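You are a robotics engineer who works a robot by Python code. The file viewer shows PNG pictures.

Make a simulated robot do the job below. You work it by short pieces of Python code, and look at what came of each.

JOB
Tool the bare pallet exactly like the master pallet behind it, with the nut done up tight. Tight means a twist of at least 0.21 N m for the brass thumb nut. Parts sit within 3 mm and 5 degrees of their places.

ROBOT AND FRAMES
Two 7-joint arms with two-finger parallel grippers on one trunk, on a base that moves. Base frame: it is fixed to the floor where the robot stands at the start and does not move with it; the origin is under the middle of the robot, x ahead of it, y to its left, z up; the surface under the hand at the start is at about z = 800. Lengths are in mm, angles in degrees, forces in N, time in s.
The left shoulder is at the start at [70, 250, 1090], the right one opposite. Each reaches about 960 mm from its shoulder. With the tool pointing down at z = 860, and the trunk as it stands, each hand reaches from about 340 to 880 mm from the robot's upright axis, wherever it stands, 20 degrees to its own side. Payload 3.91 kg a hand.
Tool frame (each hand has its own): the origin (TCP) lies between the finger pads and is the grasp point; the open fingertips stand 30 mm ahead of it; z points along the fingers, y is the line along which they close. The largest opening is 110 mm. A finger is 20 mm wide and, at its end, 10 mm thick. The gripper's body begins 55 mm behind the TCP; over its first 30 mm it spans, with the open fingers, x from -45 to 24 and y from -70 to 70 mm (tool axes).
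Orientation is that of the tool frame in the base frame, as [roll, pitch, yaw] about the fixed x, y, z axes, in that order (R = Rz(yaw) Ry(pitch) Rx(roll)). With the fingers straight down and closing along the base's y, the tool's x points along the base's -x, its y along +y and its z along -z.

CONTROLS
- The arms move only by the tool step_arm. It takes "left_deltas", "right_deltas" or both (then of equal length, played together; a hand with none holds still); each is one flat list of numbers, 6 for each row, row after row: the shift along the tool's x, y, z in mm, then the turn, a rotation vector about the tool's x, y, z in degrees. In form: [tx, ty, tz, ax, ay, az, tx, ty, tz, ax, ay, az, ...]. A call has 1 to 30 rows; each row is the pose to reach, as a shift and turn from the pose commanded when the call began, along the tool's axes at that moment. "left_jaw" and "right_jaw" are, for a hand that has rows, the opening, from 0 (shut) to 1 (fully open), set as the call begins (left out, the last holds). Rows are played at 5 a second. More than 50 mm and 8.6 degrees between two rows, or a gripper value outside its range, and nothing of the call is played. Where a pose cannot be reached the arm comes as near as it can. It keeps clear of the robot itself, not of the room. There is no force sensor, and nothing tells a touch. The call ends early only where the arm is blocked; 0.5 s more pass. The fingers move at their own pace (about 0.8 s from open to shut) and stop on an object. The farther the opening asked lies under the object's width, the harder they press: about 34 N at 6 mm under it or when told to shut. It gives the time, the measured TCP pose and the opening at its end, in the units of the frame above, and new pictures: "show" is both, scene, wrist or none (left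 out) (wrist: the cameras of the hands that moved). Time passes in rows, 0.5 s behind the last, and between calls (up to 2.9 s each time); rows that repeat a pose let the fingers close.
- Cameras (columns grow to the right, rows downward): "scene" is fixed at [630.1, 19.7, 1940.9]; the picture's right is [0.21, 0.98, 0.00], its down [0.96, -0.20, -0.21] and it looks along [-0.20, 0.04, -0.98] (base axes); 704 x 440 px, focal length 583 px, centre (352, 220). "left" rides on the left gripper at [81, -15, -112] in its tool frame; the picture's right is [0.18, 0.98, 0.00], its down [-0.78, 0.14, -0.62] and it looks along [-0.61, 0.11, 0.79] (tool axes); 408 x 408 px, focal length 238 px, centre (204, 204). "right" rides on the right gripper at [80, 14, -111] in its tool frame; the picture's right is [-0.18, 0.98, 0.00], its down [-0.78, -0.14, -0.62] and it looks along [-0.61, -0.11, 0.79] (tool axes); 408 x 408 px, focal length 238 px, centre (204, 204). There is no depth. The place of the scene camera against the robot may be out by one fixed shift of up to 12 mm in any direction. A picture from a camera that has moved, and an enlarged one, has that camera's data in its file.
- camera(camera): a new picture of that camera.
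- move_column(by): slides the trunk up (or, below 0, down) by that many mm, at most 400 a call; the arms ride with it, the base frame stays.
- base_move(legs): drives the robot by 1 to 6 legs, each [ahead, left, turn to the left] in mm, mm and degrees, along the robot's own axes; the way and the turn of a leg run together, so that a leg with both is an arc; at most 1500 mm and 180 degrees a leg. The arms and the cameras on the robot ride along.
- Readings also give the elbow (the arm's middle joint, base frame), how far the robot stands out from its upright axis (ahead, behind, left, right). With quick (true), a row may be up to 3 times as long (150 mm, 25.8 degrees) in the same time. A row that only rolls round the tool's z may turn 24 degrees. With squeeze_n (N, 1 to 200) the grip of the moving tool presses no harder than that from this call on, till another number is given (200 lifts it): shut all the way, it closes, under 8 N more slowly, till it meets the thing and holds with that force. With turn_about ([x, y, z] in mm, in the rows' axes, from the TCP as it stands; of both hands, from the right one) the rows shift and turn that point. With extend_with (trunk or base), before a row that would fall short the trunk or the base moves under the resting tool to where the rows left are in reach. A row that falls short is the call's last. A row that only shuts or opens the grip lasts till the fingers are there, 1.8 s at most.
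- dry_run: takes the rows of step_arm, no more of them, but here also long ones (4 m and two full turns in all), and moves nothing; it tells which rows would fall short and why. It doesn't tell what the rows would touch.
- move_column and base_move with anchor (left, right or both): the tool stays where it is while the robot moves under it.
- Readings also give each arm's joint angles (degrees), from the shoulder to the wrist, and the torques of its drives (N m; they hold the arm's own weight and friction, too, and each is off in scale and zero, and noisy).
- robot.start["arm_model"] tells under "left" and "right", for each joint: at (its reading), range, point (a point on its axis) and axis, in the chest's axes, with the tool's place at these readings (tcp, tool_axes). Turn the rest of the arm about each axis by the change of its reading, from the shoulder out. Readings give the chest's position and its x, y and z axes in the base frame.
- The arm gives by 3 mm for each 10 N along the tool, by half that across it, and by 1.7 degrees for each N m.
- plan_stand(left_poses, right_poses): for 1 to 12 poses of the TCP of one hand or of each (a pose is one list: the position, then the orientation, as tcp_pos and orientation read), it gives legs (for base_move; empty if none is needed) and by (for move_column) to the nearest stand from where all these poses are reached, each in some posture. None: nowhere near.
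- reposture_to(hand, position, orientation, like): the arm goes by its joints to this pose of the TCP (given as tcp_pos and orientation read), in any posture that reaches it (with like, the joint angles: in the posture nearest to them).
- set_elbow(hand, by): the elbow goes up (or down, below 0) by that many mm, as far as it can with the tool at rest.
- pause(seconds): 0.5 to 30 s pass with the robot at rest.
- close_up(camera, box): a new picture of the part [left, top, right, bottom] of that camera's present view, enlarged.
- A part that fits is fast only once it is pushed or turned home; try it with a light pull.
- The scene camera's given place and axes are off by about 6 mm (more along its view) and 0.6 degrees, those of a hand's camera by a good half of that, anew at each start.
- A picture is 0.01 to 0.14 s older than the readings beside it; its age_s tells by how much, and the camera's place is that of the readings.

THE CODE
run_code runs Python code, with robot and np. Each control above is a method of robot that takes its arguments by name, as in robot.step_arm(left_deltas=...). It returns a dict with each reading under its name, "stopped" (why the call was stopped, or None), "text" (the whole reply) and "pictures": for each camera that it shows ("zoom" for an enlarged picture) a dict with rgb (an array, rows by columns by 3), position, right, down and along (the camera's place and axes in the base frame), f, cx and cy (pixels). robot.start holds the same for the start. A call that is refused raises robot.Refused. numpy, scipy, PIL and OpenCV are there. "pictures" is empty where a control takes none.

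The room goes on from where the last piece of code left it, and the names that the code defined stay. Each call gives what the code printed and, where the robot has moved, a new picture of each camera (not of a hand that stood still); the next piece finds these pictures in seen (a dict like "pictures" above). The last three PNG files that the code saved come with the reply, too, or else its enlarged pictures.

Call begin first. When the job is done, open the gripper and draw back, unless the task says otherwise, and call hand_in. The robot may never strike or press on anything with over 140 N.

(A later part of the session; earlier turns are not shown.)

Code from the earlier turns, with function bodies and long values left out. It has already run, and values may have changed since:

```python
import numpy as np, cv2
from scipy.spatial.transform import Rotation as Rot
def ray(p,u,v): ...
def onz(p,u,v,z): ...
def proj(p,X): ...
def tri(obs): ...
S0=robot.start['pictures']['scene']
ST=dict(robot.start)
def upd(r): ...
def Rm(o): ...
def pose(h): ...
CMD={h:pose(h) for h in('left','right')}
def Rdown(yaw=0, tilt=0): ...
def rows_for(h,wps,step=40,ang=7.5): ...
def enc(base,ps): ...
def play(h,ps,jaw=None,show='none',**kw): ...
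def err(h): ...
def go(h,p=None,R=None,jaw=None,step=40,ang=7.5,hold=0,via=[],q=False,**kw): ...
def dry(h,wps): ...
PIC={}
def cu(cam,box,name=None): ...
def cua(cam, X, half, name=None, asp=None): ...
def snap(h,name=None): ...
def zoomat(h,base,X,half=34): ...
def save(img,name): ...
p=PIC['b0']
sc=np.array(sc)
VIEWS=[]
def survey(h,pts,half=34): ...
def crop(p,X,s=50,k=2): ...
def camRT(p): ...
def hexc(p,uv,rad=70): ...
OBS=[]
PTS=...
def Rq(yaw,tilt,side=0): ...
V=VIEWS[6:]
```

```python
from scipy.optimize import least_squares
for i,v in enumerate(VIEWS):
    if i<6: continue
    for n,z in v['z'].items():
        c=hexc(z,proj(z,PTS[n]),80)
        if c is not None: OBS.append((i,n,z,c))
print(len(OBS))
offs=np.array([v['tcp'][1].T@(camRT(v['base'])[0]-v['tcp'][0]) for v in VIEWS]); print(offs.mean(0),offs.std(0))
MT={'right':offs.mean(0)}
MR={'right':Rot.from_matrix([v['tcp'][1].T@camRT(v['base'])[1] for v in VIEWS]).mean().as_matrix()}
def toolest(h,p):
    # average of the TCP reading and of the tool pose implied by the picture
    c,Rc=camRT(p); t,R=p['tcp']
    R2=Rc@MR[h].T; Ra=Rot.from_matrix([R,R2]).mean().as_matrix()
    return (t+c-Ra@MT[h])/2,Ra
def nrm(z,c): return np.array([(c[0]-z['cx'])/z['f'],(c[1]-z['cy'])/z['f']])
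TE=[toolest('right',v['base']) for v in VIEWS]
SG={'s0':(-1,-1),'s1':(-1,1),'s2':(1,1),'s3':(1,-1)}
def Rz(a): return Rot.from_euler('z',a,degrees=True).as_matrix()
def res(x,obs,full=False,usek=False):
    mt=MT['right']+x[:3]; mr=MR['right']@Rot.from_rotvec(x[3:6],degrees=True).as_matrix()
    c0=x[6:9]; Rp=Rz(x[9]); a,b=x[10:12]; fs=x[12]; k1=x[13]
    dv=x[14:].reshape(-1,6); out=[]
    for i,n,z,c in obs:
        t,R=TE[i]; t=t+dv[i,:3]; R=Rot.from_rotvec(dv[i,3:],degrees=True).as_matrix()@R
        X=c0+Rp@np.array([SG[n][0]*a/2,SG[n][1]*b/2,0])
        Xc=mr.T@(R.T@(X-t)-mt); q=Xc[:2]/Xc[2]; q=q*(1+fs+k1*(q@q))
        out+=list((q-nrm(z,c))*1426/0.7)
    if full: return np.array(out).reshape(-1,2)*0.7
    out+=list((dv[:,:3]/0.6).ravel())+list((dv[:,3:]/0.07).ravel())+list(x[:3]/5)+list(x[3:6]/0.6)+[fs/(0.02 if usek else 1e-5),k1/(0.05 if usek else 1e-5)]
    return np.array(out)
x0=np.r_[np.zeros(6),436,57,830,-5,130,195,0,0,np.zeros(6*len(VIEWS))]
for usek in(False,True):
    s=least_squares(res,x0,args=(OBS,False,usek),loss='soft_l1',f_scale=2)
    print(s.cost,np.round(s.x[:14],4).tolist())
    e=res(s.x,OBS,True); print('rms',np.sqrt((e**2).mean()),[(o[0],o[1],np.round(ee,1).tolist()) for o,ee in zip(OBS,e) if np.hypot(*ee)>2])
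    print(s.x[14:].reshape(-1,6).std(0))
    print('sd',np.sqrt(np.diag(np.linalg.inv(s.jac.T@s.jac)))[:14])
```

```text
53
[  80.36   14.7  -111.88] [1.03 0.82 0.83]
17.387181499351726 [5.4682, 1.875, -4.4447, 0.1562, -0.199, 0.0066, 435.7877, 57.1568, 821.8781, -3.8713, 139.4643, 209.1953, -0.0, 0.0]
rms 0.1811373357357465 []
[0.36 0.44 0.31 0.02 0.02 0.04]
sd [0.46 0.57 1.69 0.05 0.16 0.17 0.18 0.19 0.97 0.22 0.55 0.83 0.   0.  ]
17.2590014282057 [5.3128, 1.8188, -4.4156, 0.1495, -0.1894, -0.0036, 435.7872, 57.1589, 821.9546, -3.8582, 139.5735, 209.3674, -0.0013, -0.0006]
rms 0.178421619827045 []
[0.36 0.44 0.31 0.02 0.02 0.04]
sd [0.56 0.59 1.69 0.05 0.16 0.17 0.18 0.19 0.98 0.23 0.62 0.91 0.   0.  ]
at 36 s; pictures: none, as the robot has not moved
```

```python
def res2(x): return np.r_[res(x,OBS),(x[10]-140)/0.01,(x[11]-210)/0.01]
s=least_squares(res2,x0); print(s.cost,np.round(s.x[:14],3).tolist())
CAL={'right':(MT['right']+s.x[:3],MR['right']@Rot.from_rotvec(s.x[3:6],degrees=True).as_matrix())}
PAL={'B':(s.x[6:9].copy(),Rz(s.x[9]))}; YB=s.x[9]
def W(k,q): return PAL[k][0]+np.array(q,float)@PAL[k][1].T
def L(k,X): return (np.array(X,float)-PAL[k][0])@PAL[k][1]
SCR={n:np.array([a*70,b*105,0.]) for n,(a,b) in SG.items()}
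def setcam(p,h,t,R):
    q=dict(p); mt,mr=CAL[h]; Rc=R@mr
    q.update(position=t+R@mt,right=Rc[:,0],down=Rc[:,1],along=Rc[:,2]); return q
class View:
    def __init__(s,h,pal=None,pr=True):
        s.h=h; s.raw=snap(h); s.t,s.R=toolest(h,s.raw); s.t0,s.R0=s.t.copy(),s.R.copy(); s.zs=[]; s.cmd=CMD[h]
        if pal: s.lock(pal,pr)
    @property
    def p(s): return setcam(s.raw,s.h,s.t,s.R)
    def c(s,z): return setcam(z,s.h,s.t,s.R)
    def zoom(s,X,half=34): return s.c(zoomat(s.h,s.p,X,half))
    def lock(s,pal,pr=True):
        ob=[]
        for n,q in SCR.items():
            X=W(pal,q); u,v=proj(s.p,X)
            if (X-s.p['position'])@s.p['along']>0 and 4<u<404 and 4<v<250:
                z=s.zoom(X); c=hexc(z,proj(z,X),35)
                if c is not None: ob.append((X,z,c))
        s.ob=ob
        def f(x):
            t=s.t0+x[:3]; R=Rot.from_rotvec(x[3:],degrees=True).as_matrix()@s.R0
            return np.concatenate([(proj(setcam(z,s.h,t,R),X)-c)/0.5 for X,z,c in ob]+[x[:3]/0.8,x[3:]/0.07])
        x=least_squares(f,np.zeros(6)).x
        s.t=s.t0+x[:3]; s.R=Rot.from_rotvec(x[3:],degrees=True).as_matrix()@s.R0
        if pr: print('lock',len(ob),'d',x,'res',np.abs(f(x)[:-6]).max()*0.5 if ob else None,'tcp-cmd',s.t-s.cmd[0])
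def mark(img,uv,col=(255,0,0),r=5):
    u,v=int(round(uv[0]-.5)),int(round(uv[1]-.5))
    cv2.line(img,(u-r,v),(u+r,v),col,1); cv2.line(img,(u,v-r),(u,v+r),col,1)
def ortho(p,k,cx,cy,z,hx,hy,ppm=6,grid=10):
    # rows: pallet x (down), cols: pallet y (right)
    xs=cx-hx+(np.arange(int(2*hx*ppm))+.5)/ppm; ys=cy-hy+(np.arange(int(2*hy*ppm))+.5)/ppm
    Q=np.stack([*np.meshgrid(xs,ys,indexing='ij'),np.full((len(xs),len(ys)),z)],-1)
    X=W(k,Q) if k else Q
    uv=(proj(p,X)-0.5).astype(np.float32)
    im=cv2.remap(p['rgb'],uv[...,0],uv[...,1],cv2.INTER_CUBIC)
    if grid:
        ov=im.copy()
        for gx in np.arange(np.ceil((cx-hx)/grid)*grid,cx+hx,grid):
            r=int((gx-cx+hx)*ppm); cv2.line(ov,(0,r),(im.shape[1],r),(0,255,0),1)
        for gy in np.arange(np.ceil((cy-hy)/grid)*grid,cy+hy,grid):
            c=int((gy-cy+hy)*ppm); cv2.line(ov,(c,0),(c,im.shape[0]),(0,255,0),1)
        im=cv2.addWeighted(im,.7,ov,.3,0)
        for gx in np.arange(np.ceil((cx-hx)/grid)*grid,cx+hx,grid):
            cv2.putText(im,'%g'%gx,(1,int((gx-cx+hx)*ppm)-1),0,.35,(255,255,0),1)
        for gy in np.arange(np.ceil((cy-hy)/grid)*grid,cy+hy,grid):
            cv2.putText(im,'%g'%gy,(int((gy-cy+hy)*ppm)+1,10),0,.35,(255,255,0),1)
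    return im
# rough pin positions from the first view
q=setcam(VIEWS[0]['base'],'right',*TE[0])
PIN={n:L('B',onz(q,u,v,829)) for n,(u,v) in dict(heel=(110,97),stud=(123,96),o1=(151,68),o2=(195,107),b1=(234,103),puck=(255,78),b2=(295,49)).items()}
print(PIN)
PV=[]
for pos,yaw,tilt in [([420,57,950],0,8),([445,57,950],-180,8)]:
    go('right',pos,Rq(yaw,tilt),hold=3,ang=8,via=[([432,57,1000],Rq(yaw/2,0))])
    v=View('right','B'); v.z={n:v.zoom(W('B',X)) for n,X in PIN.items()}; v.blk=v.zoom(W('B',[48,25,8]),55); PV.append(v)
save(np.vstack([np.hstack([crop(v.z[n],W('B',PIN[n]),90,1) for n in PIN]) for v in PV]),'m.png')
save(np.hstack([v.blk['rgb'] for v in PV]),'m2.png')
```

```text
18.834870825731155 [5.799, 1.919, -5.74, 0.159, -0.196, 0.006, 435.773, 57.16, 821.957, -3.868, 140.0, 210.0, -0.0, -0.0]
{'heel': array([ -11.06, -100.51,    7.04]), 'stud': array([-10.43, -85.91,   7.04]), 'o1': array([-33.35, -48.5 ,   7.04]), 'o2': array([10.14, -8.73,  7.04]), 'b1': array([10.84, 35.23,  7.04]), 'puck': array([-11.8 ,  58.15,   7.04]), 'b2': array([-33.22,  96.96,   7.04])}
right at [420.   55.8 951.6] err [ 0.  -1.2  1.6] [ 0.3   0.1  -0.16] open 109.8 t 38.1
lock 3 d [-0.35 -0.58 -0.6  -0.03 -0.01  0.08] res 0.46482887462718736 tcp-cmd [ 0.77 -2.09  0.66]
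right at [446.2  55.8 950.1] err [ 1.2 -1.2  0.1] [-0.1  -0.1  -0.09] open 109.8 t 43.6
lock 2 d [ 0.27  0.34  0.51  0.   -0.01 -0.03] res 0.04965312292372914 tcp-cmd [ 1.21 -1.1   0.6 ]
at 44 s; pictures: scene, right, m.png, m2.png
```

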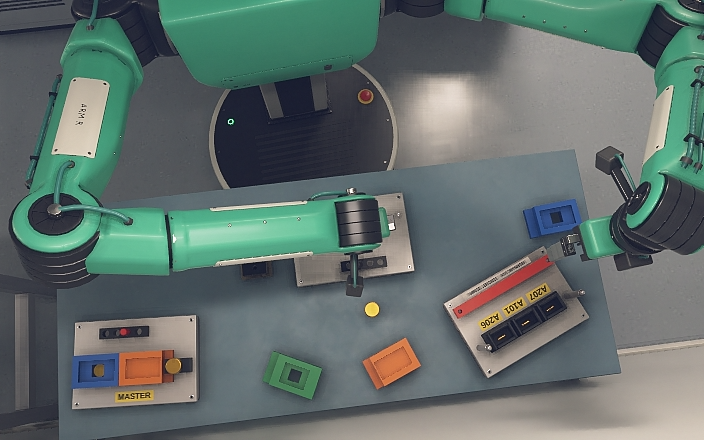

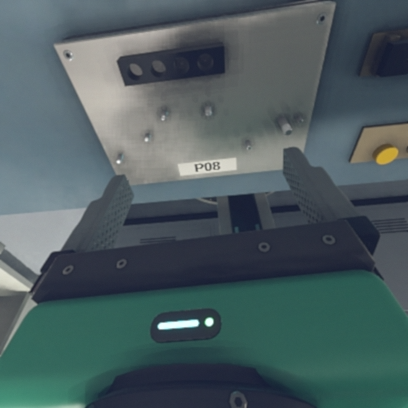

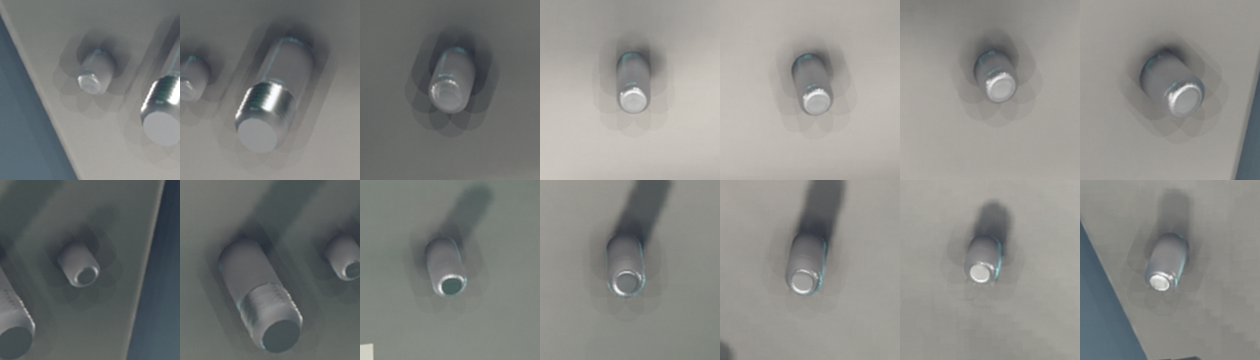

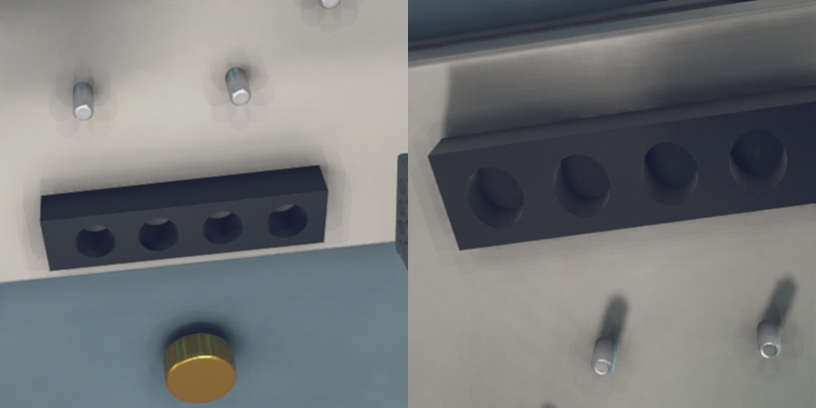

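```python
r1=dict(heel=(91,84),stud=(77,131),o1=(89,96),o2=(93,99),b1=(97,103),puck=(100,88),b2=(105,99))
r2=dict(heel=(85,95),stud=(101,156),o1=(91,106),o2=(86,102),b1=(82,101),puck=(80,92),b2=(80,103))
PT={}
for n in PIN:
    ob=[]
    for v,rr in zip(PV,(r1,r2)):
        z=v.z[n]; uv=proj(z,W('B',PIN[n]))+np.array(rr[n])-90+.5; ob.append((z,*uv))
    X,e=tri(ob); PT[n]=L('B',X); print(n,PT[n],e)
for a,b in zip([(96,242),(159,235),(223,228),(288,220)],[(758-408,159),(670-408,173),(582-408,185),(496-408,197)]):
    X,e=tri([(PV[0].blk,*a),(PV[1].blk,*b)]); print(L('B',X),e)
for a,b in [((50,270),(430-408,155))]: pass
X,e=tri([(PV[0].blk,324,242),(PV[1].blk,430-408,155)]);print(L('B',X),e)
X,e=tri([(PV[0].blk,327,190),(PV[1].blk,461-408,249)]);print(L('B',X),e)
```

```text
heel [-11.97 -99.9    7.03] [array([-0.2,  0. ]), array([-0.2, -0. ])]
stud [-12.41 -83.18  25.08] [array([-0.6,  0.1]), array([-0.6, -0.1])]
o1 [-34.   -47.96  11.35] [array([-1. ,  0.1]), array([-0.8, -0.1])]
o2 [ 9.89 -8.06 10.84] [array([ 0.4, -0. ]), array([ 0.4, -0. ])]
b1 [11.07 35.96 11.42] [array([0.2, 0. ]), array([ 0.2, -0. ])]
puck [-11.94  59.82   7.27] [array([0.3, 0. ]), array([ 0.3, -0.1])]
b2 [-33.17  97.8   11.27] [array([-0.1, -0. ]), array([-0.,  0.])]
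[54.47 -9.95 12.7 ] [array([-0.2,  0. ]), array([-0.3,  0. ])]
[54.16  9.92 12.97] [array([-0.3,  0. ]), array([-0.4,  0. ])]
[54.16 29.97 12.91] [array([-0.1, -0. ]), array([-0.2,  0. ])]
[54.02 50.07 12.54] [array([-0.4, -0. ]), array([-0.6,  0.1])]
[64.   61.67 12.84] [array([-0.6, -0.1]), array([-0.9,  0.1])]
[44.23 61.57 12.7 ] [array([0.2, 0. ]), array([ 0.2, -0. ])]
at 44 s; pictures: none, as the robot has not moved
```

```python
q=dict(PIC['mA']); q=setcam(q,'right',q['position']-Rdown(0)@MT['right'],Rdown(0))
a=onz(q,128,155,822); b=onz(q,307,150,822); c=onz(q,91,1,822); print(a,b,c,np.linalg.norm(a-b),np.linalg.norm(a-c))
# master: label side is -x, clamp side is -y
ey=(a-b)/np.linalg.norm(a-b); ex=np.cross(ey,[0,0,1]); PAL['M']=((a+b)/2+70*ex,np.column_stack([ex,ey,[0,0,1]]))
print(PAL['M'],np.degrees(np.arctan2(ex[1],ex[0])))
go('right',[450,0,1020],Rdown(-90),ang=8,q=True)
go('right',[585,-375,1010],Rdown(0),ang=8,hold=3)
def mview():
    v=View('right'); v.ob=[]
    for n,q in SCR.items():
        X=W('M',q); u,w=proj(v.p,X)
        if 4<u<404 and 4<w<250:
            z=v.zoom(X); c=hexc(z,proj(z,X),70); print(n,None if c is None else c-proj(z,X))
            if c is not None: v.ob.append((q,z,c))
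    v.z={n:v.zoom(W('M',q),42) for n,q in dict(b=[-12,68,20],o=[-12,-15,20],c=[-12,-80,25],p=[54,20,15]).items()}
    return v
MV=[mview()]
save(np.hstack([z['rgb'] for z in MV[0].z.values()]),'m.png')
```

```text
[ 639.19 -498.45  822.  ] [ 671.07 -286.97  822.  ] [ 499.59 -476.32  822.  ] 213.8725611165209 141.34541798804386
(array([ 585.91, -382.27,  822.  ]), array([[-0.99, -0.15,  0.  ],
       [ 0.15, -0.99,  0.  ],
       [ 0.  ,  0.  ,  1.  ]])) 171.42713492378348
right at [ 586.3 -377.4 1011.2] err [ 1.3 -2.4  1.2] [ 0.2 -0.1 -0.2] open 109.8 t 50.4
s0 [ 4.77 -8.14]
s1 [ 2.53 -0.5 ]
s2 [-4.1  -1.44]
s3 None
at 50 s; pictures: scene, right, m.png
```

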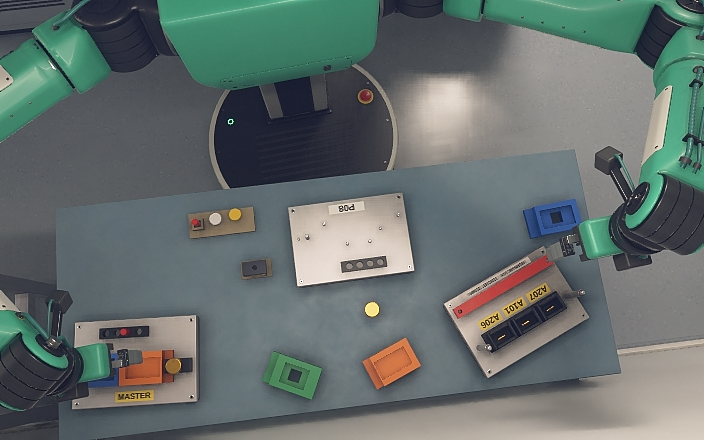

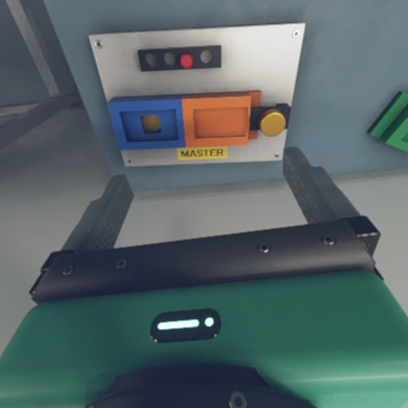

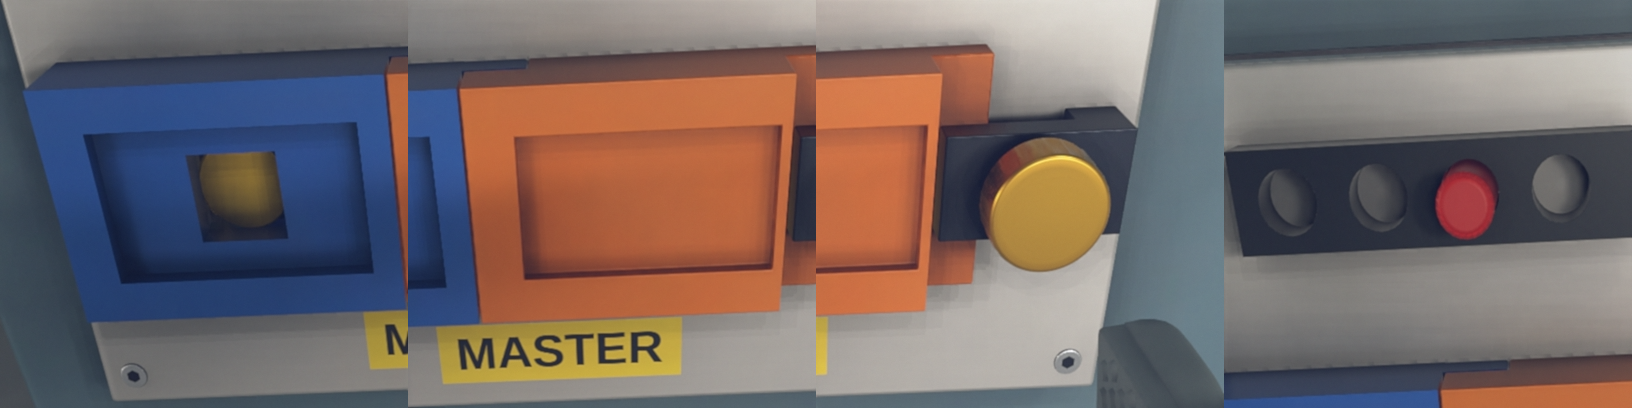

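```python
go('right',[595,-375,1000],Rdown(-90),ang=8,q=True)
go('right',[590,-385,1000],Rdown(-180,5),ang=8,hold=3)
MV.append(mview())
save(np.hstack([z['rgb'] for z in MV[1].z.values()]),'m.png')
```

```text
right at [ 589.5 -386.4  999.9] err [-0.5 -1.4 -0.1] [ 0.1  -0.1  -0.01] open 109.8 t 56.2
s0 None
s1 [-1.89  6.23]
s2 [5.47 2.47]
s3 [ 9.58 10.41]
at 56 s; pictures: scene, right, m.png
```

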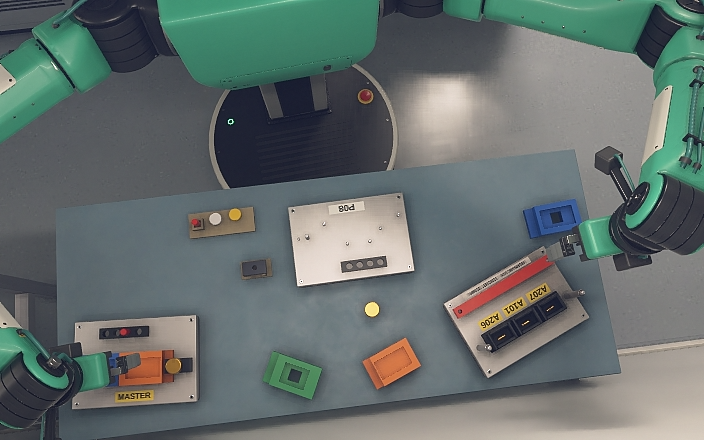

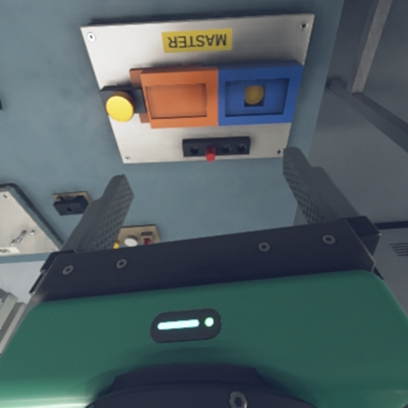

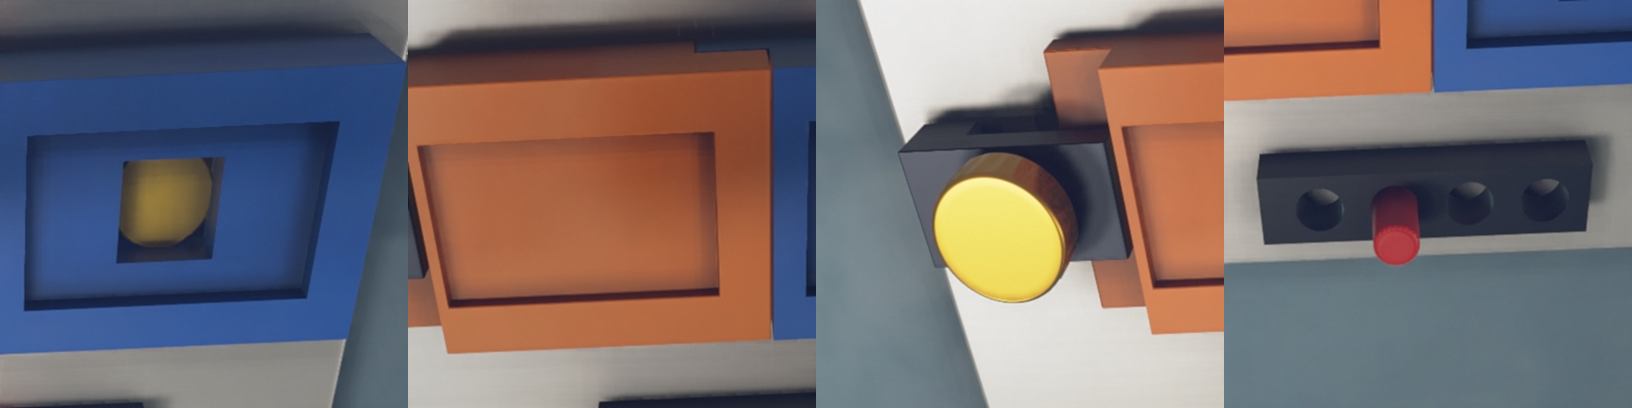

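```python
def f(x):
    out=[]
    for i,v in enumerate(MV):
        d=x[4+6*i:10+6*i]; t=v.t0+d[:3]; R=Rot.from_rotvec(d[3:],degrees=True).as_matrix()@v.R0
        for q,z,c in v.ob: out+=list((proj(setcam(z,'right',t,R),x[:3]+Rz(x[3])@q)-c)/0.4)
        out+=list(d[:3]/0.7)+list(d[3:]/0.07)
    return np.array(out)
s=least_squares(f,np.r_[PAL['M'][0],171.4,np.zeros(12)]);print(s.cost,s.x)
PAL['M']=(s.x[:3].copy(),Rz(s.x[3]))
for i,v in enumerate(MV):
    d=s.x[4+6*i:10+6*i]; v.t=v.t0+d[:3]; v.R=Rot.from_rotvec(d[3:],degrees=True).as_matrix()@v.R0
def tz(v,uv):
    k=int(uv[0]//408); z=list(v.z.values())[k]; return (v.c(z),uv[0]-408*k+.5,uv[1]+.5)
for n,a,b in [('blue +x+y',(26,90),(349,339)),('blue -x+y',(86,322),(405,62)),('bp++',(84,136),(306,298)),('bp+-',(356,122),(24,310)),('bp--',(373,273),(28,136)),('bp-+',(121,283),(339,121)),
 ('bw++',(186,155),(212,259)),('bw+-',(275,151),(117,263)),('bw--',(288,238),(123,159)),('bw-+',(203,241),(225,155)),
 ('o++',(461,87),(771,340)),('o+-',(796,73),(448,353)),('o--',(780,310),(1099,69)),('o-+',(481,320),(771,70)),
 ('op++',(515,137),(720,295)),('op+-',(783,125),(449,307)),('op--',(772,269),(418,145)),('op-+',(524,279),(715,132)),
 ('c++',(946,138),(1132,257)),('c+-',(1137,128),(934,266)),('c--',(1119,233),(899,152)),('c-+',(940,240),(1108,141)),('nut',(1047,212),(1000,239)),
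 ('lip+',(993,53),(1102,307)),('lip-',(973,283),(1045,53)),('red',(1465,205),(1396,246)),('puck',(245,185),(165,200))]:
    X,e=tri([tz(MV[0],a),tz(MV[1],b)]); print(n,L('M',X),np.abs(e).max())
```

```text
0.7786907575523541 [ 584.3  -382.37  822.01  171.99   -0.33   -0.3    -0.23   -0.01    0.02    0.02    0.33    0.3     0.23    0.01   -0.01   -0.02]
blue +x+y [ 16.99 103.84  25.09] 3.0
blue -x+y [-40.95 104.03  25.11] 1.5
bp++ [ 6.39 92.19 25.94] 0.4
bp+- [ 6.55 27.55 25.17] 0.3
bp-- [-30.69  27.61  25.49] 0.6
bp-+ [-30.61  92.49  25.28] 0.0
bw++ [-1.03 70.88 19.48] 0.9
bw+- [-1.07 49.06 19.35] 1.1
bw-- [-23.21  49.11  18.64] 0.1
bw-+ [-23.04  71.15  18.64] 0.4
o++ [17.1  19.18 24.79] 1.4
o+- [ 16.77 -57.85  24.85] 0.5
o-- [-40.65 -57.92  25.19] 1.6
o-+ [-40.44  19.55  24.33] 0.5
op++ [ 5.53  7.47 25.1 ] 1.1
op+- [  5.5  -55.53  25.06] 1.0
op-- [-29.63 -55.32  24.94] 0.8
op-+ [-29.44   7.61  25.14] 0.9
c++ [  0.57 -60.72  18.98] 1.9
c+- [   0.7  -106.99   18.61] 0.3
c-- [ -24.77 -106.65   19.08] 0.9
c-+ [-24.79 -61.11  18.41] 3.0
nut [-11.85 -82.94  37.66] 0.8
lip+ [ 16.69 -72.77   8.68] 0.2
lip- [-40.5  -72.72   9.58] 2.1
red [54.11  9.89 32.64] 0.2
puck [-11.77  60.06  11.06] 2.4
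at 56 s; pictures: none, as the robot has not moved
```

```python
TP=dict(yel=[338,-156,812],wht=[338,-196,812],red=[340,-233,820],clamp=[455,-135,815])
go('right',[420,-180,960],Rdown(-180,5),via=[([520,-300,1000],Rdown(-180,5))],ang=8,hold=3)
TV=[]
v=View('right'); v.z={n:v.zoom(X,40) for n,X in TP.items()}; TV.append(v)
go('right',[400,-175,960],Rdown(-90,0),ang=8,hold=3)
v=View('right'); v.z={n:v.zoom(X,40) for n,X in TP.items()}; TV.append(v)
go('right',[375,-175,930],Rdown(0,0),ang=8,hold=3)
v=View('right'); v.z={n:v.zoom(X,40) for n,X in TP.items()}; TV.append(v)
save(np.vstack([np.hstack([z['rgb'] for z in v.z.values()]) for v in TV]),'m.png')
```

```text
right at [ 420.5 -180.7  958.7] err [ 0.5 -0.7 -1.3] [ 0.1  -0.2  -0.11] open 109.8 t 59.1
right at [ 399.8 -175.4  959.7] err [-0.2 -0.4 -0.3] [-0.1  0.2 -0.3] open 109.8 t 62.2
right at [ 376.5 -176.7  929.7] err [ 1.5 -1.7 -0.3] [ 0.1  0.1 -0.1] open 109.8 t 65.3
at 65 s; pictures: scene, right, m.png
```

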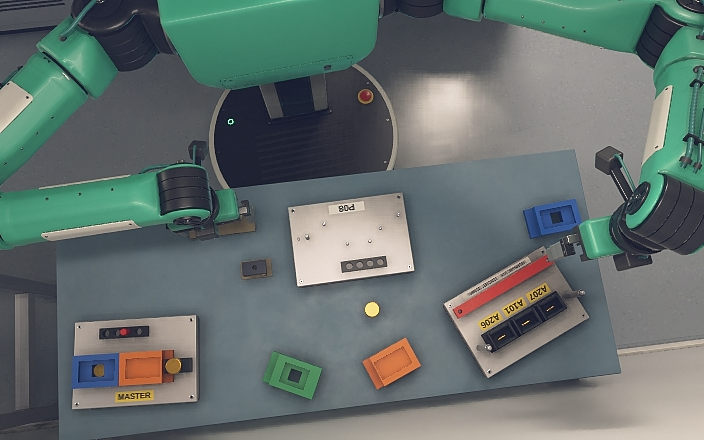

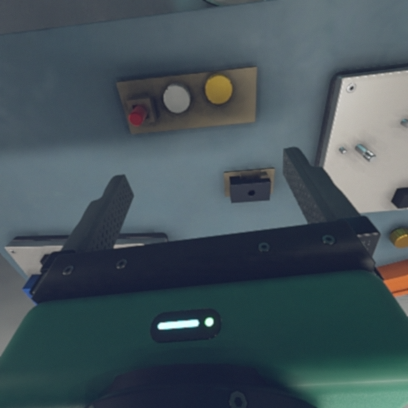

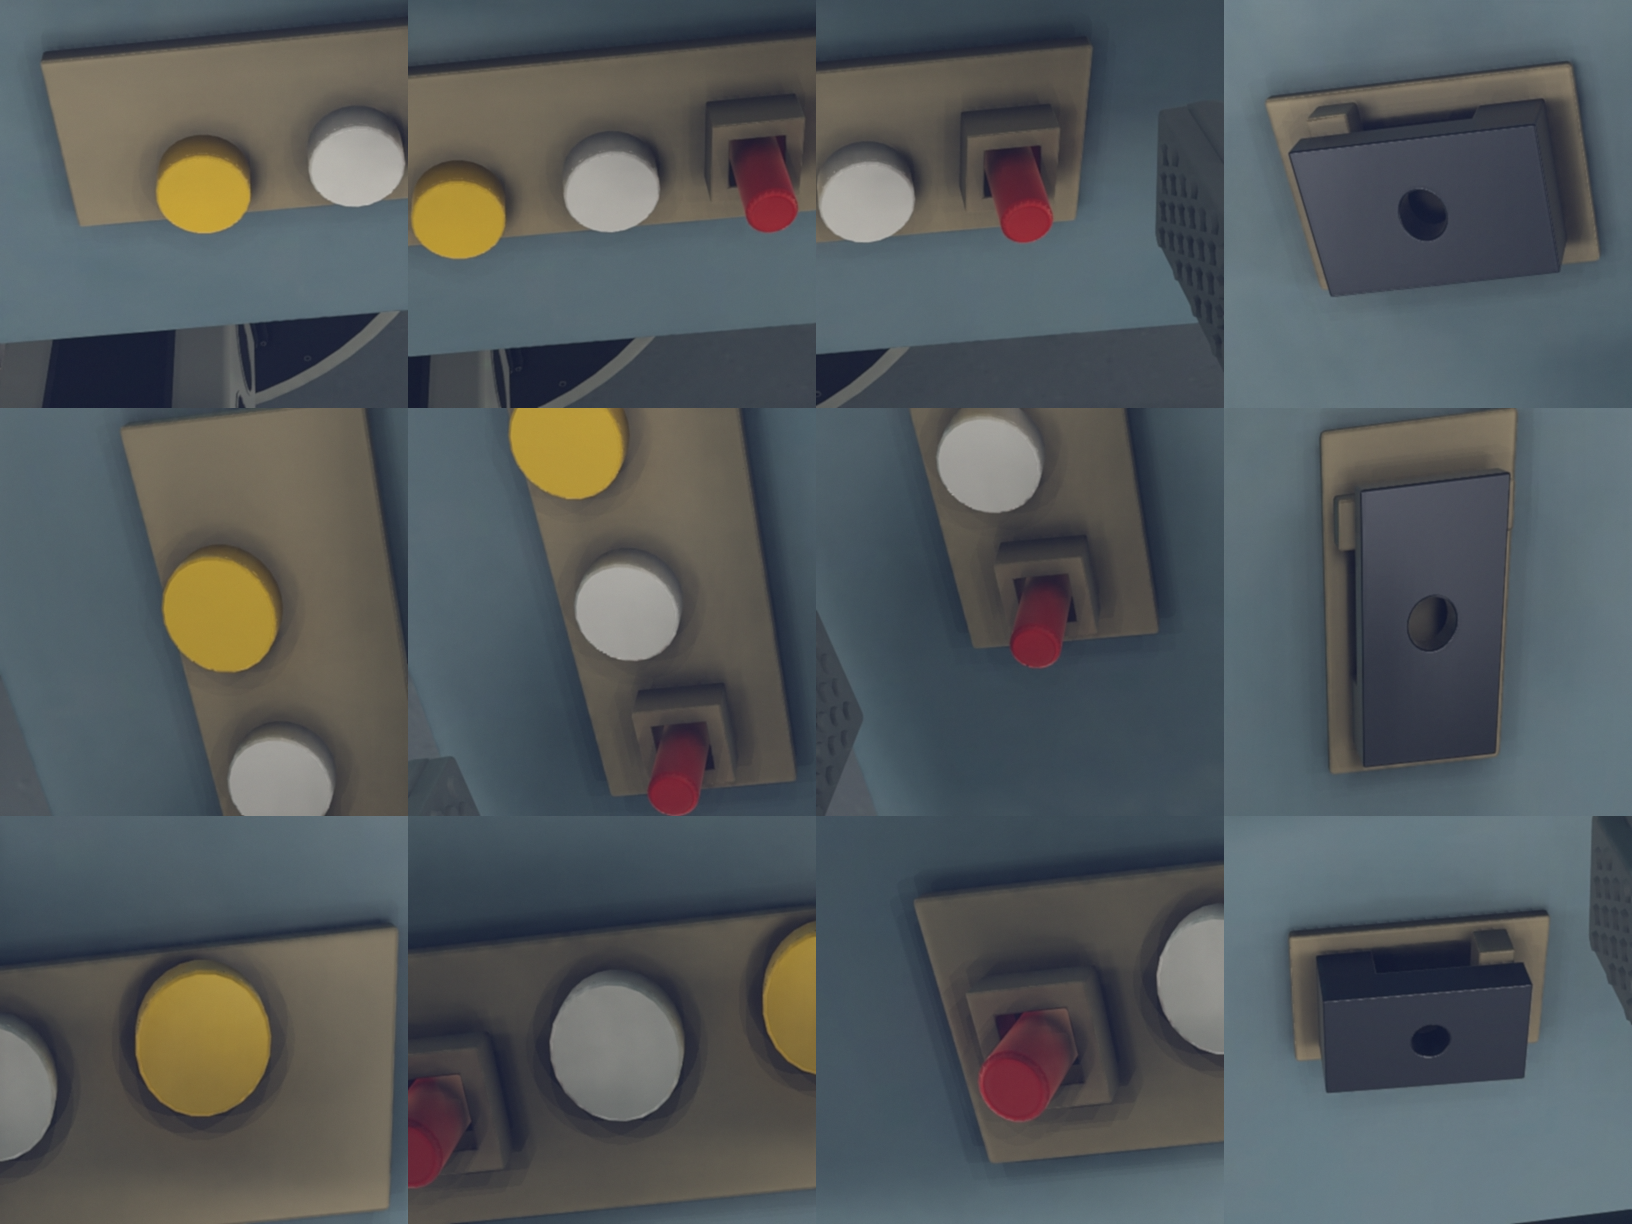

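```python
def tm(VV,pts):
    ob=[]
    for u,w in pts:
        v=VV[int(w//408)]; z=list(v.z.values())[int(u//408)]; ob.append((v.c(z),u%408+.5,w%408+.5))
    X,e=tri(ob); return X,np.abs(e).max()
G={}
for n,pts in dict(yel=[(203,192),(221,614),(203,1044)],wht=[(611,191),(628,610),(617,1050)],red=[(1026,221),(1036,647),(1014,1086)],
   hole=[(1423,214),(1432,623),(1430,1040)],cpp=[(1290,153),(1509,474),(1525,1077)],cmp=[(1331,296),(1361,491),(1532,984)],cpm=[(1536,125),(1498,753),(1327,1092)],cmm=[(1560,272),(1364,766),(1323,1001)],
   tray1=[(80,226),(123,430),(397,929)],tray2=[(1076,219),(975,647),(915,901)],sock=[(961,126),(1093,636-3),(1113,1102)]).items():
    G[n],e=tm(TV,pts); print(n,G[n],e)
for v,(a,b) in zip(TV,[((157,190),(251,190)),((163,610),(279,615)),((135,1044-816),(271,1044-816))]):
    z=v.c(v.z['yel']); print('dia',np.linalg.norm(onz(z,a[0],a[1]%408,G['yel'][2])-onz(z,b[0],b[1]%408,G['yel'][2])))
go('right',jaw=0,hold=6)
v=View('right'); z=v.zoom(v.t+v.R@[0,0,20],50); im=z['rgb'].copy()
for q in [[10,0,30],[-10,0,30],[10,10,30],[10,-10,30],[10,0,0],[0,0,30]]: mark(im,proj(z,v.t+v.R@np.array(q,float)))
save(cv2.resize(im,None,fx=2,fy=2),'m.png')
```

```text
yel [ 341.84 -156.99  813.45] 1.3
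wht [ 342.72 -196.22  813.39] 0.6
red [ 346.8  -232.01  837.98] 2.0
hole [ 455.09 -135.74  822.46] 2.0
cpp [ 469.49 -115.14  822.51] 3.2
cmp [ 444.08 -113.    822.53] 2.4
cpm [ 465.96 -160.57  822.5 ] 1.9
cmm [ 440.28 -158.36  822.55] 1.2
tray1 [ 331.62 -121.    805.02] 1.8
tray2 [ 320.76 -249.56  804.41] 2.5
sock [ 360.44 -224.8   826.36] 49.0
dia 23.914412462442897
dia 24.47502308058428
dia 24.126942016807316
right at [ 376.1 -177.   930. ] err [ 1.1 -2.   0. ] [ 0.1 -0.2  0. ] open 0.1 t 67.5
at 68 s; pictures: scene, right, m.png
```

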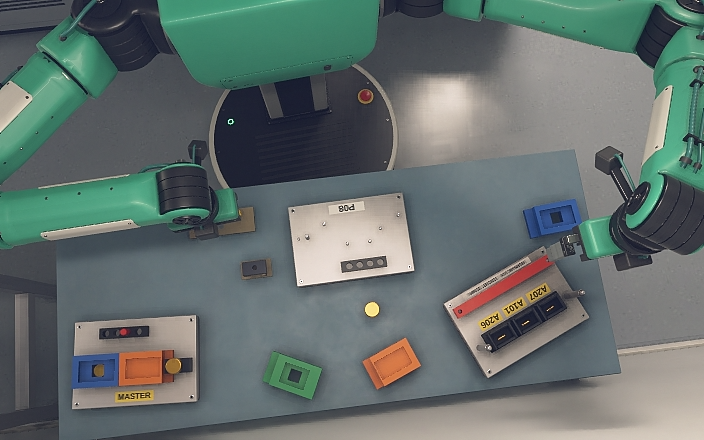

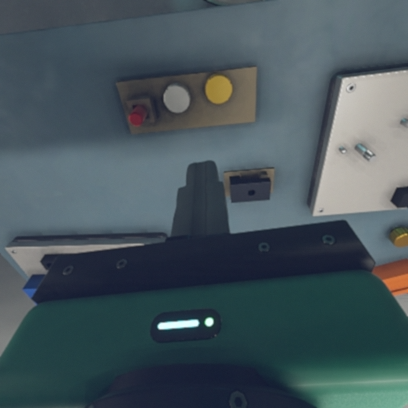

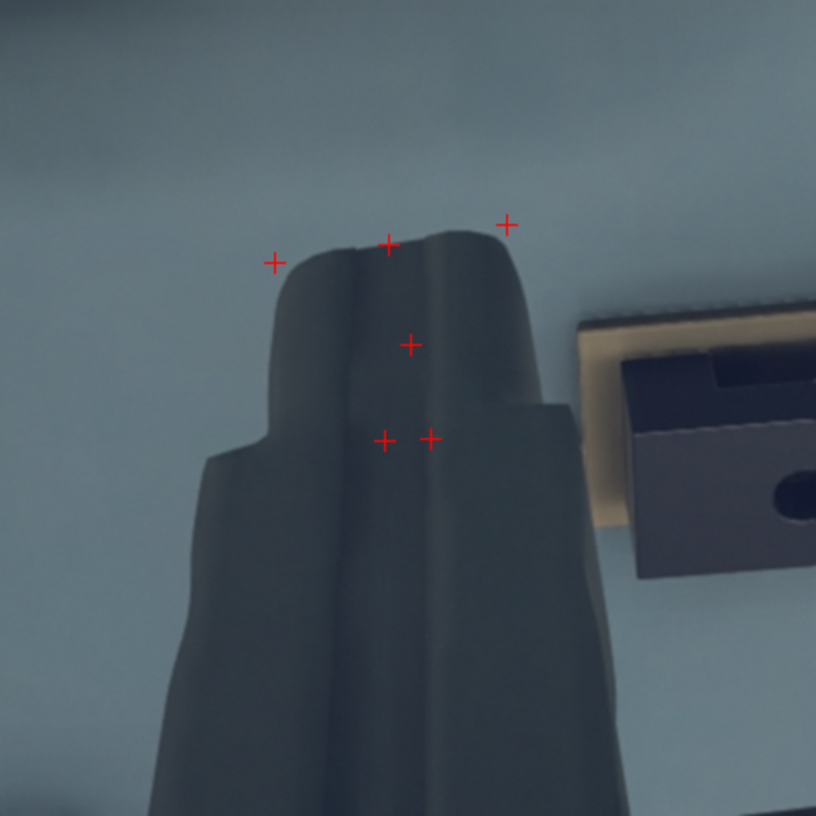

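```python
def T(v,X): return (np.array(X,float)-v.t)@v.R
def circ(z,C,r,R=np.eye(3),im=None,col=(255,0,0),k=1):
    a=np.linspace(0,2*np.pi,48,endpoint=False); P=C+np.c_[r*np.cos(a),r*np.sin(a),0*a]@R.T
    if im is None: im=z['rgb'].copy()
    for u in proj(z,P): cv2.circle(im,(int(u[0]*k),int(u[1]*k)),1,col,-1)
    return im
def big(z,k=2): return cv2.resize(z['rgb'],None,fx=k,fy=k,interpolation=cv2.INTER_CUBIC)
RP=Rdown(-90+YB)
go('right',[341.8,-157,900],RP,jaw=42/110,ang=8,q=True)
go('right',[341.8,-157,856],RP,step=15,hold=3)
v=View('right'); z=v.zoom(G['yel'],40); print(T(v,G['yel']))
save(circ(z,G['yel'],12,im=big(z),k=2),'m.png')
```

```text
right at [ 342.8 -158.2  857.1] err [ 1.  -1.2  1.1] [0.02 0.3  0.07] open 41.9 t 71.6
[ 0.95 -0.52 43.47]
at 72 s; pictures: scene, right, m.png
```

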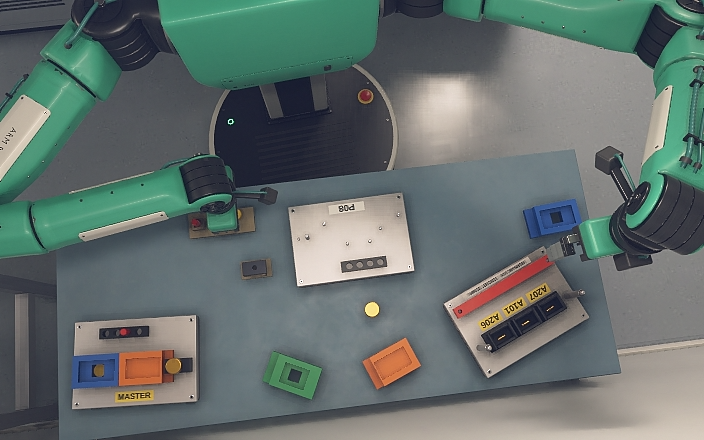

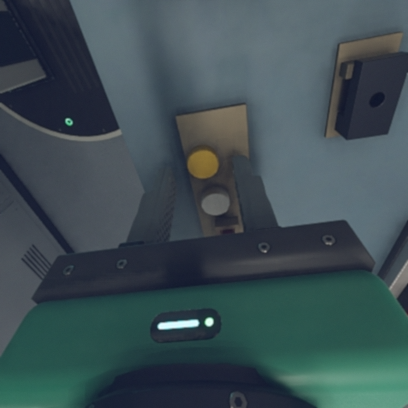

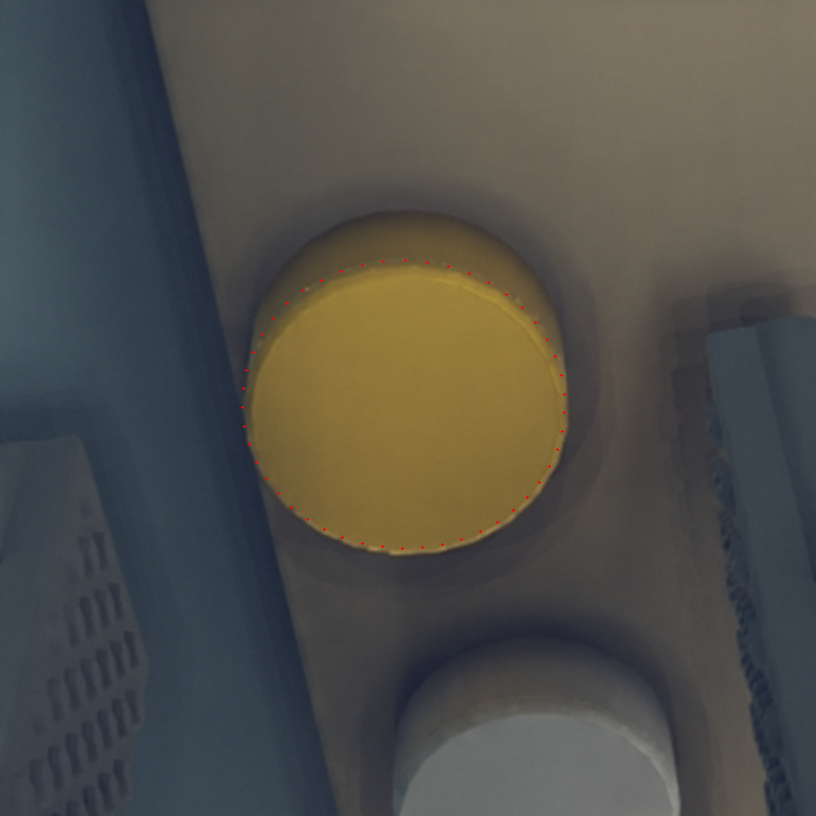

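```python
def tq(h): return np.array(ST[h+'_joint torques'])
go('right',[341.3,-156.3,835.8],RP,step=7,hold=2)
v=View('right'); print('puck in tool',T(v,G['yel']),tq('right'))
go('right',jaw=0,hold=5,squeeze_n=25)
v=View('right'); pk=T(v,G['yel']); print('puck in tool',pk)
go('right',CMD['right'][0]+[0,0,20],step=7,q=True)
go('right',CMD['right'][0]+[0,0,50],hold=2)
v=View('right'); z=v.zoom(v.t+v.R@pk,34)
pk[1]=0
im=circ(z,v.t+v.R@pk,12,v.R,im=big(z),k=2); im=circ(z,v.t+v.R@(pk+[0,0,9]),12,v.R,im=im,k=2,col=(0,255,0))
save(im,'m.png')
```

```text
right at [ 342.8 -156.3  837.4] err [1.5 0.  1.6] [-0.08  0.31  0.07] open 41.9 t 72.7
puck in tool [-0.   -1.04 23.51] [17.06  3.2   7.05  1.11 -0.62 -0.03  0.66]
right at [ 341.6 -157.   836.6] err [ 0.3 -0.7  0.8] [ 0.11  0.09 -0.03] open 23.1 t 74.7
puck in tool [-0.08  0.24 22.53]
right at [ 341.6 -157.7  905.8] err [ 0.3 -1.4  0. ] [ 0.11  0.09 -0.03] open 23.1 t 76.9
at 77 s; pictures: scene, right, m.png
```

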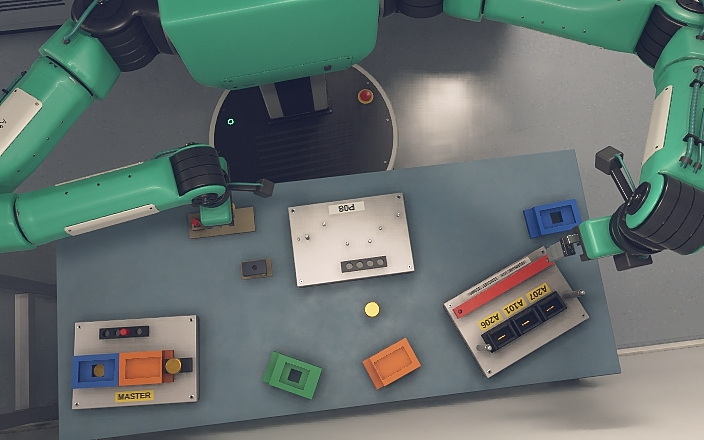

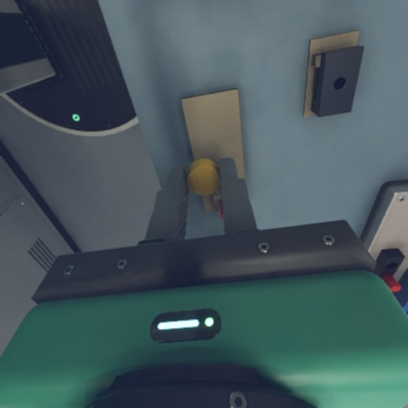

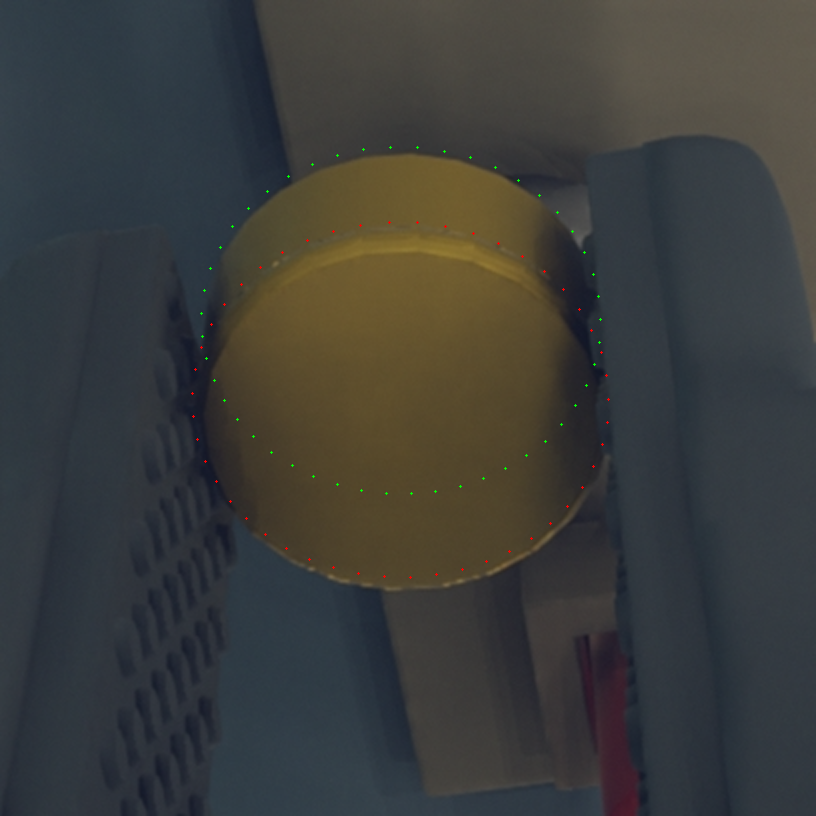

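```python
def servo(h,q,X,Rt,n=3,tol=0.25,zfix=True,pr=True):
    # bring tool point q to world X, with tool orientation Rt, measured against the pallet screws
    for i in range(n+1):
        v=View(h,'B',pr=False)
        e=np.array(X)-(v.t+v.R@q); er=Rot.from_matrix(Rt@v.R.T).as_rotvec(degrees=True)
        if pr: print(' servo n',len(v.ob),'at',L('B',v.t+v.R@q),'e',e,'er',er)
        if i==n or (np.hypot(*e[:2])<tol and abs(er[2])<0.2 and (abs(e[2])<0.6 or not zfix)): return v
        if not zfix: e[2]=0
        dR=Rot.from_rotvec([0,0,er[2]*0.8],degrees=True).as_matrix()
        go(h,CMD[h][0]+e*0.9,dR@CMD[h][1],hold=2,q=True)
pk=np.array([-0.7,0.1,31.5])
tg=W('B',[-12,60,0])
go('right',tg+[0,0,90],RP,q=True)
go('right',tg+[0,0,12]-RP@pk,RP,step=15,hold=2)
v=servo('right',pk,tg+[0,0,12],RP)
z=v.zoom(tg+[0,0,10],40); im=circ(z,W('B',[-11.94,59.82,7.27]),2,im=big(z),k=2); save(im,'m.png')
```

```text
right at [428.1 116.9 866.3] err [ 0.3  -1.64  0.84] [ 0.11  0.09 -0.03] open 23.1 t 80.5
 servo n 2 at [-11.66  59.31  12.48] e [-0.29  0.71 -0.48] er [-0.1  -0.09  0.04]
 servo n 2 at [-11.76  60.1   11.45] e [-0.24 -0.08  0.55] er [-0.11 -0.09  0.05]
 servo n 2 at [-12.08  60.07  12.66] e [ 0.07 -0.07 -0.66] er [-0.08 -0.08  0.04]
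 servo n 2 at [-11.35  60.12  11.69] e [-0.66 -0.07  0.31] er [-0.09 -0.06  0.03]
at 83 s; pictures: scene, right, m.png
```

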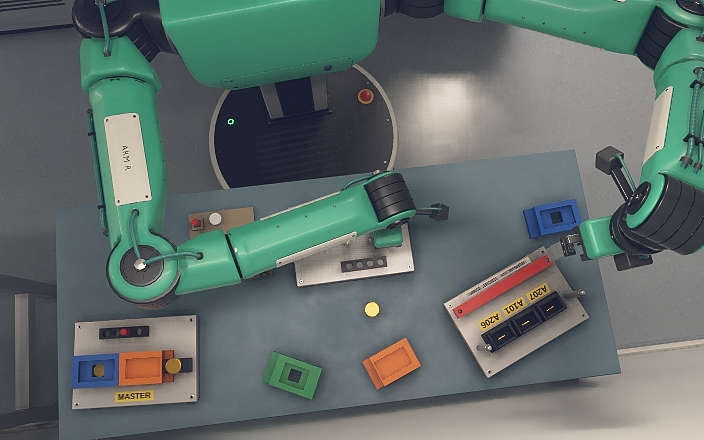

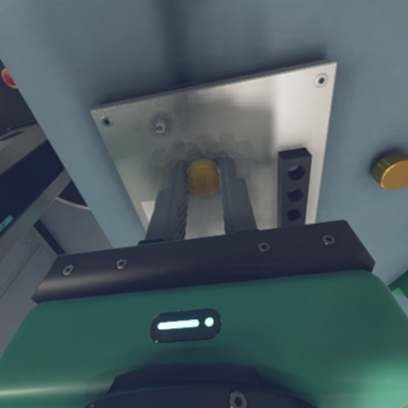

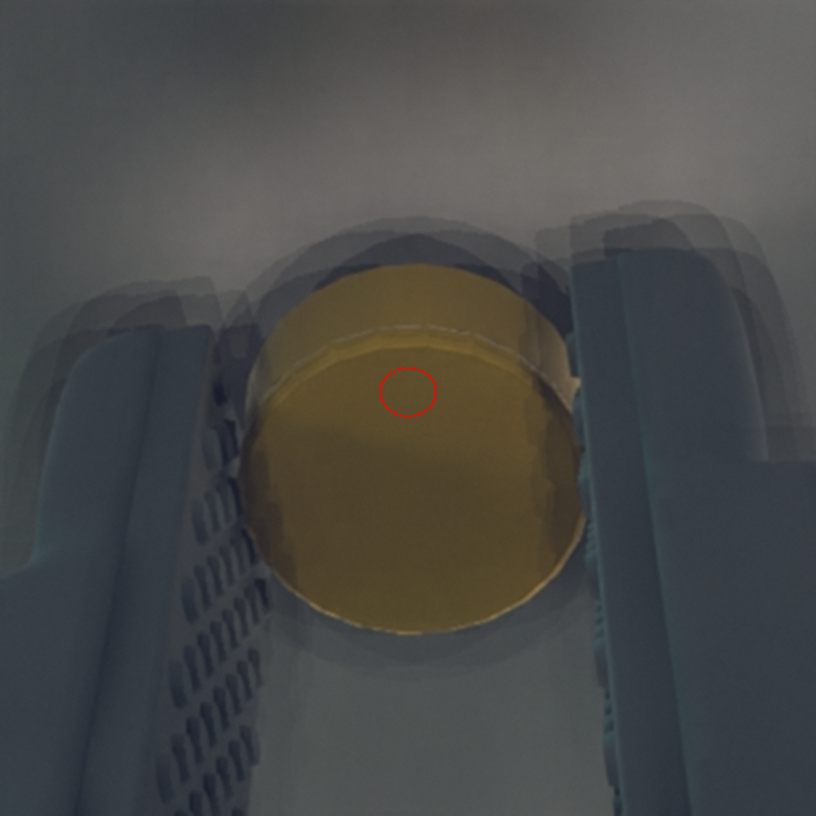

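```python
def lower(h,q,xy,zs,gain=0.6,lim=1.6):
    # steps the commanded height so that tool point q would be at pallet heights zs; reports the lag
    v=View(h,'B',pr=False); a=L('B',v.t+v.R@q); zc=a[2]; out=[]
    for z in zs:
        e=np.array([xy[0]-a[0],xy[1]-a[1],0])*gain; e[2]=z-zc; zc=z
        go(h,CMD[h][0]+PAL['B'][1]@e,hold=2,q=True,step=5)
        v=View(h,'B',pr=False); a=L('B',v.t+v.R@q)
        print(' want',z,'at',a,'n',len(v.ob),'rot',Rot.from_matrix(v.R@CMD[h][1].T).as_rotvec(degrees=True),'tq',tq(h),ST[h+'_opening'])
        if a[2]-z>lim: print('contact'); break
    return v
v=lower('right',pk,(-12,60),[9,6.5,4,2,0,-1.5])
z=v.zoom(v.t+v.R@(pk-[0,0,9]),40); im=circ(z,v.t+v.R@(pk-[0,0,9]),12,im=big(z),k=2); save(im,'m.png')
```

```text
want 9 at [-11.98  59.4    8.65] n 2 rot [ 0.11  0.08 -0.15] tq [24.11  2.55  9.78 -1.4  -0.52  0.33  0.75] 23.1
 want 6.5 at [-12.    59.94   6.17] n 2 rot [ 0.11  0.05 -0.16] tq [23.61  3.33 10.28 -1.05 -0.66 -0.03  0.62] 23.1
 want 4 at [-12.35  59.87   3.18] n 2 rot [ 0.08  0.05 -0.15] tq [24.29  2.56 10.93 -0.34 -0.63 -0.02  0.65] 23.1
 want 2 at [-11.75  59.84   1.23] n 2 rot [ 0.05  0.06 -0.13] tq [23.53  3.18 11.65 -1.15 -0.76  0.03  0.57] 23.1
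 want 0 at [-11.86  59.84  -0.82] n 2 rot [ 0.11  0.09 -0.16] tq [23.89  2.31 10.54 -1.15 -0.42  0.1   0.55] 23.1
 want -1.5 at [-12.21  59.9   -1.39] n 2 rot [ 0.05  0.02 -0.14] tq [23.86  2.14 10.05 -0.68 -0.37  0.01  0.68] 23.1
at 87 s; pictures: scene, right, m.png
```

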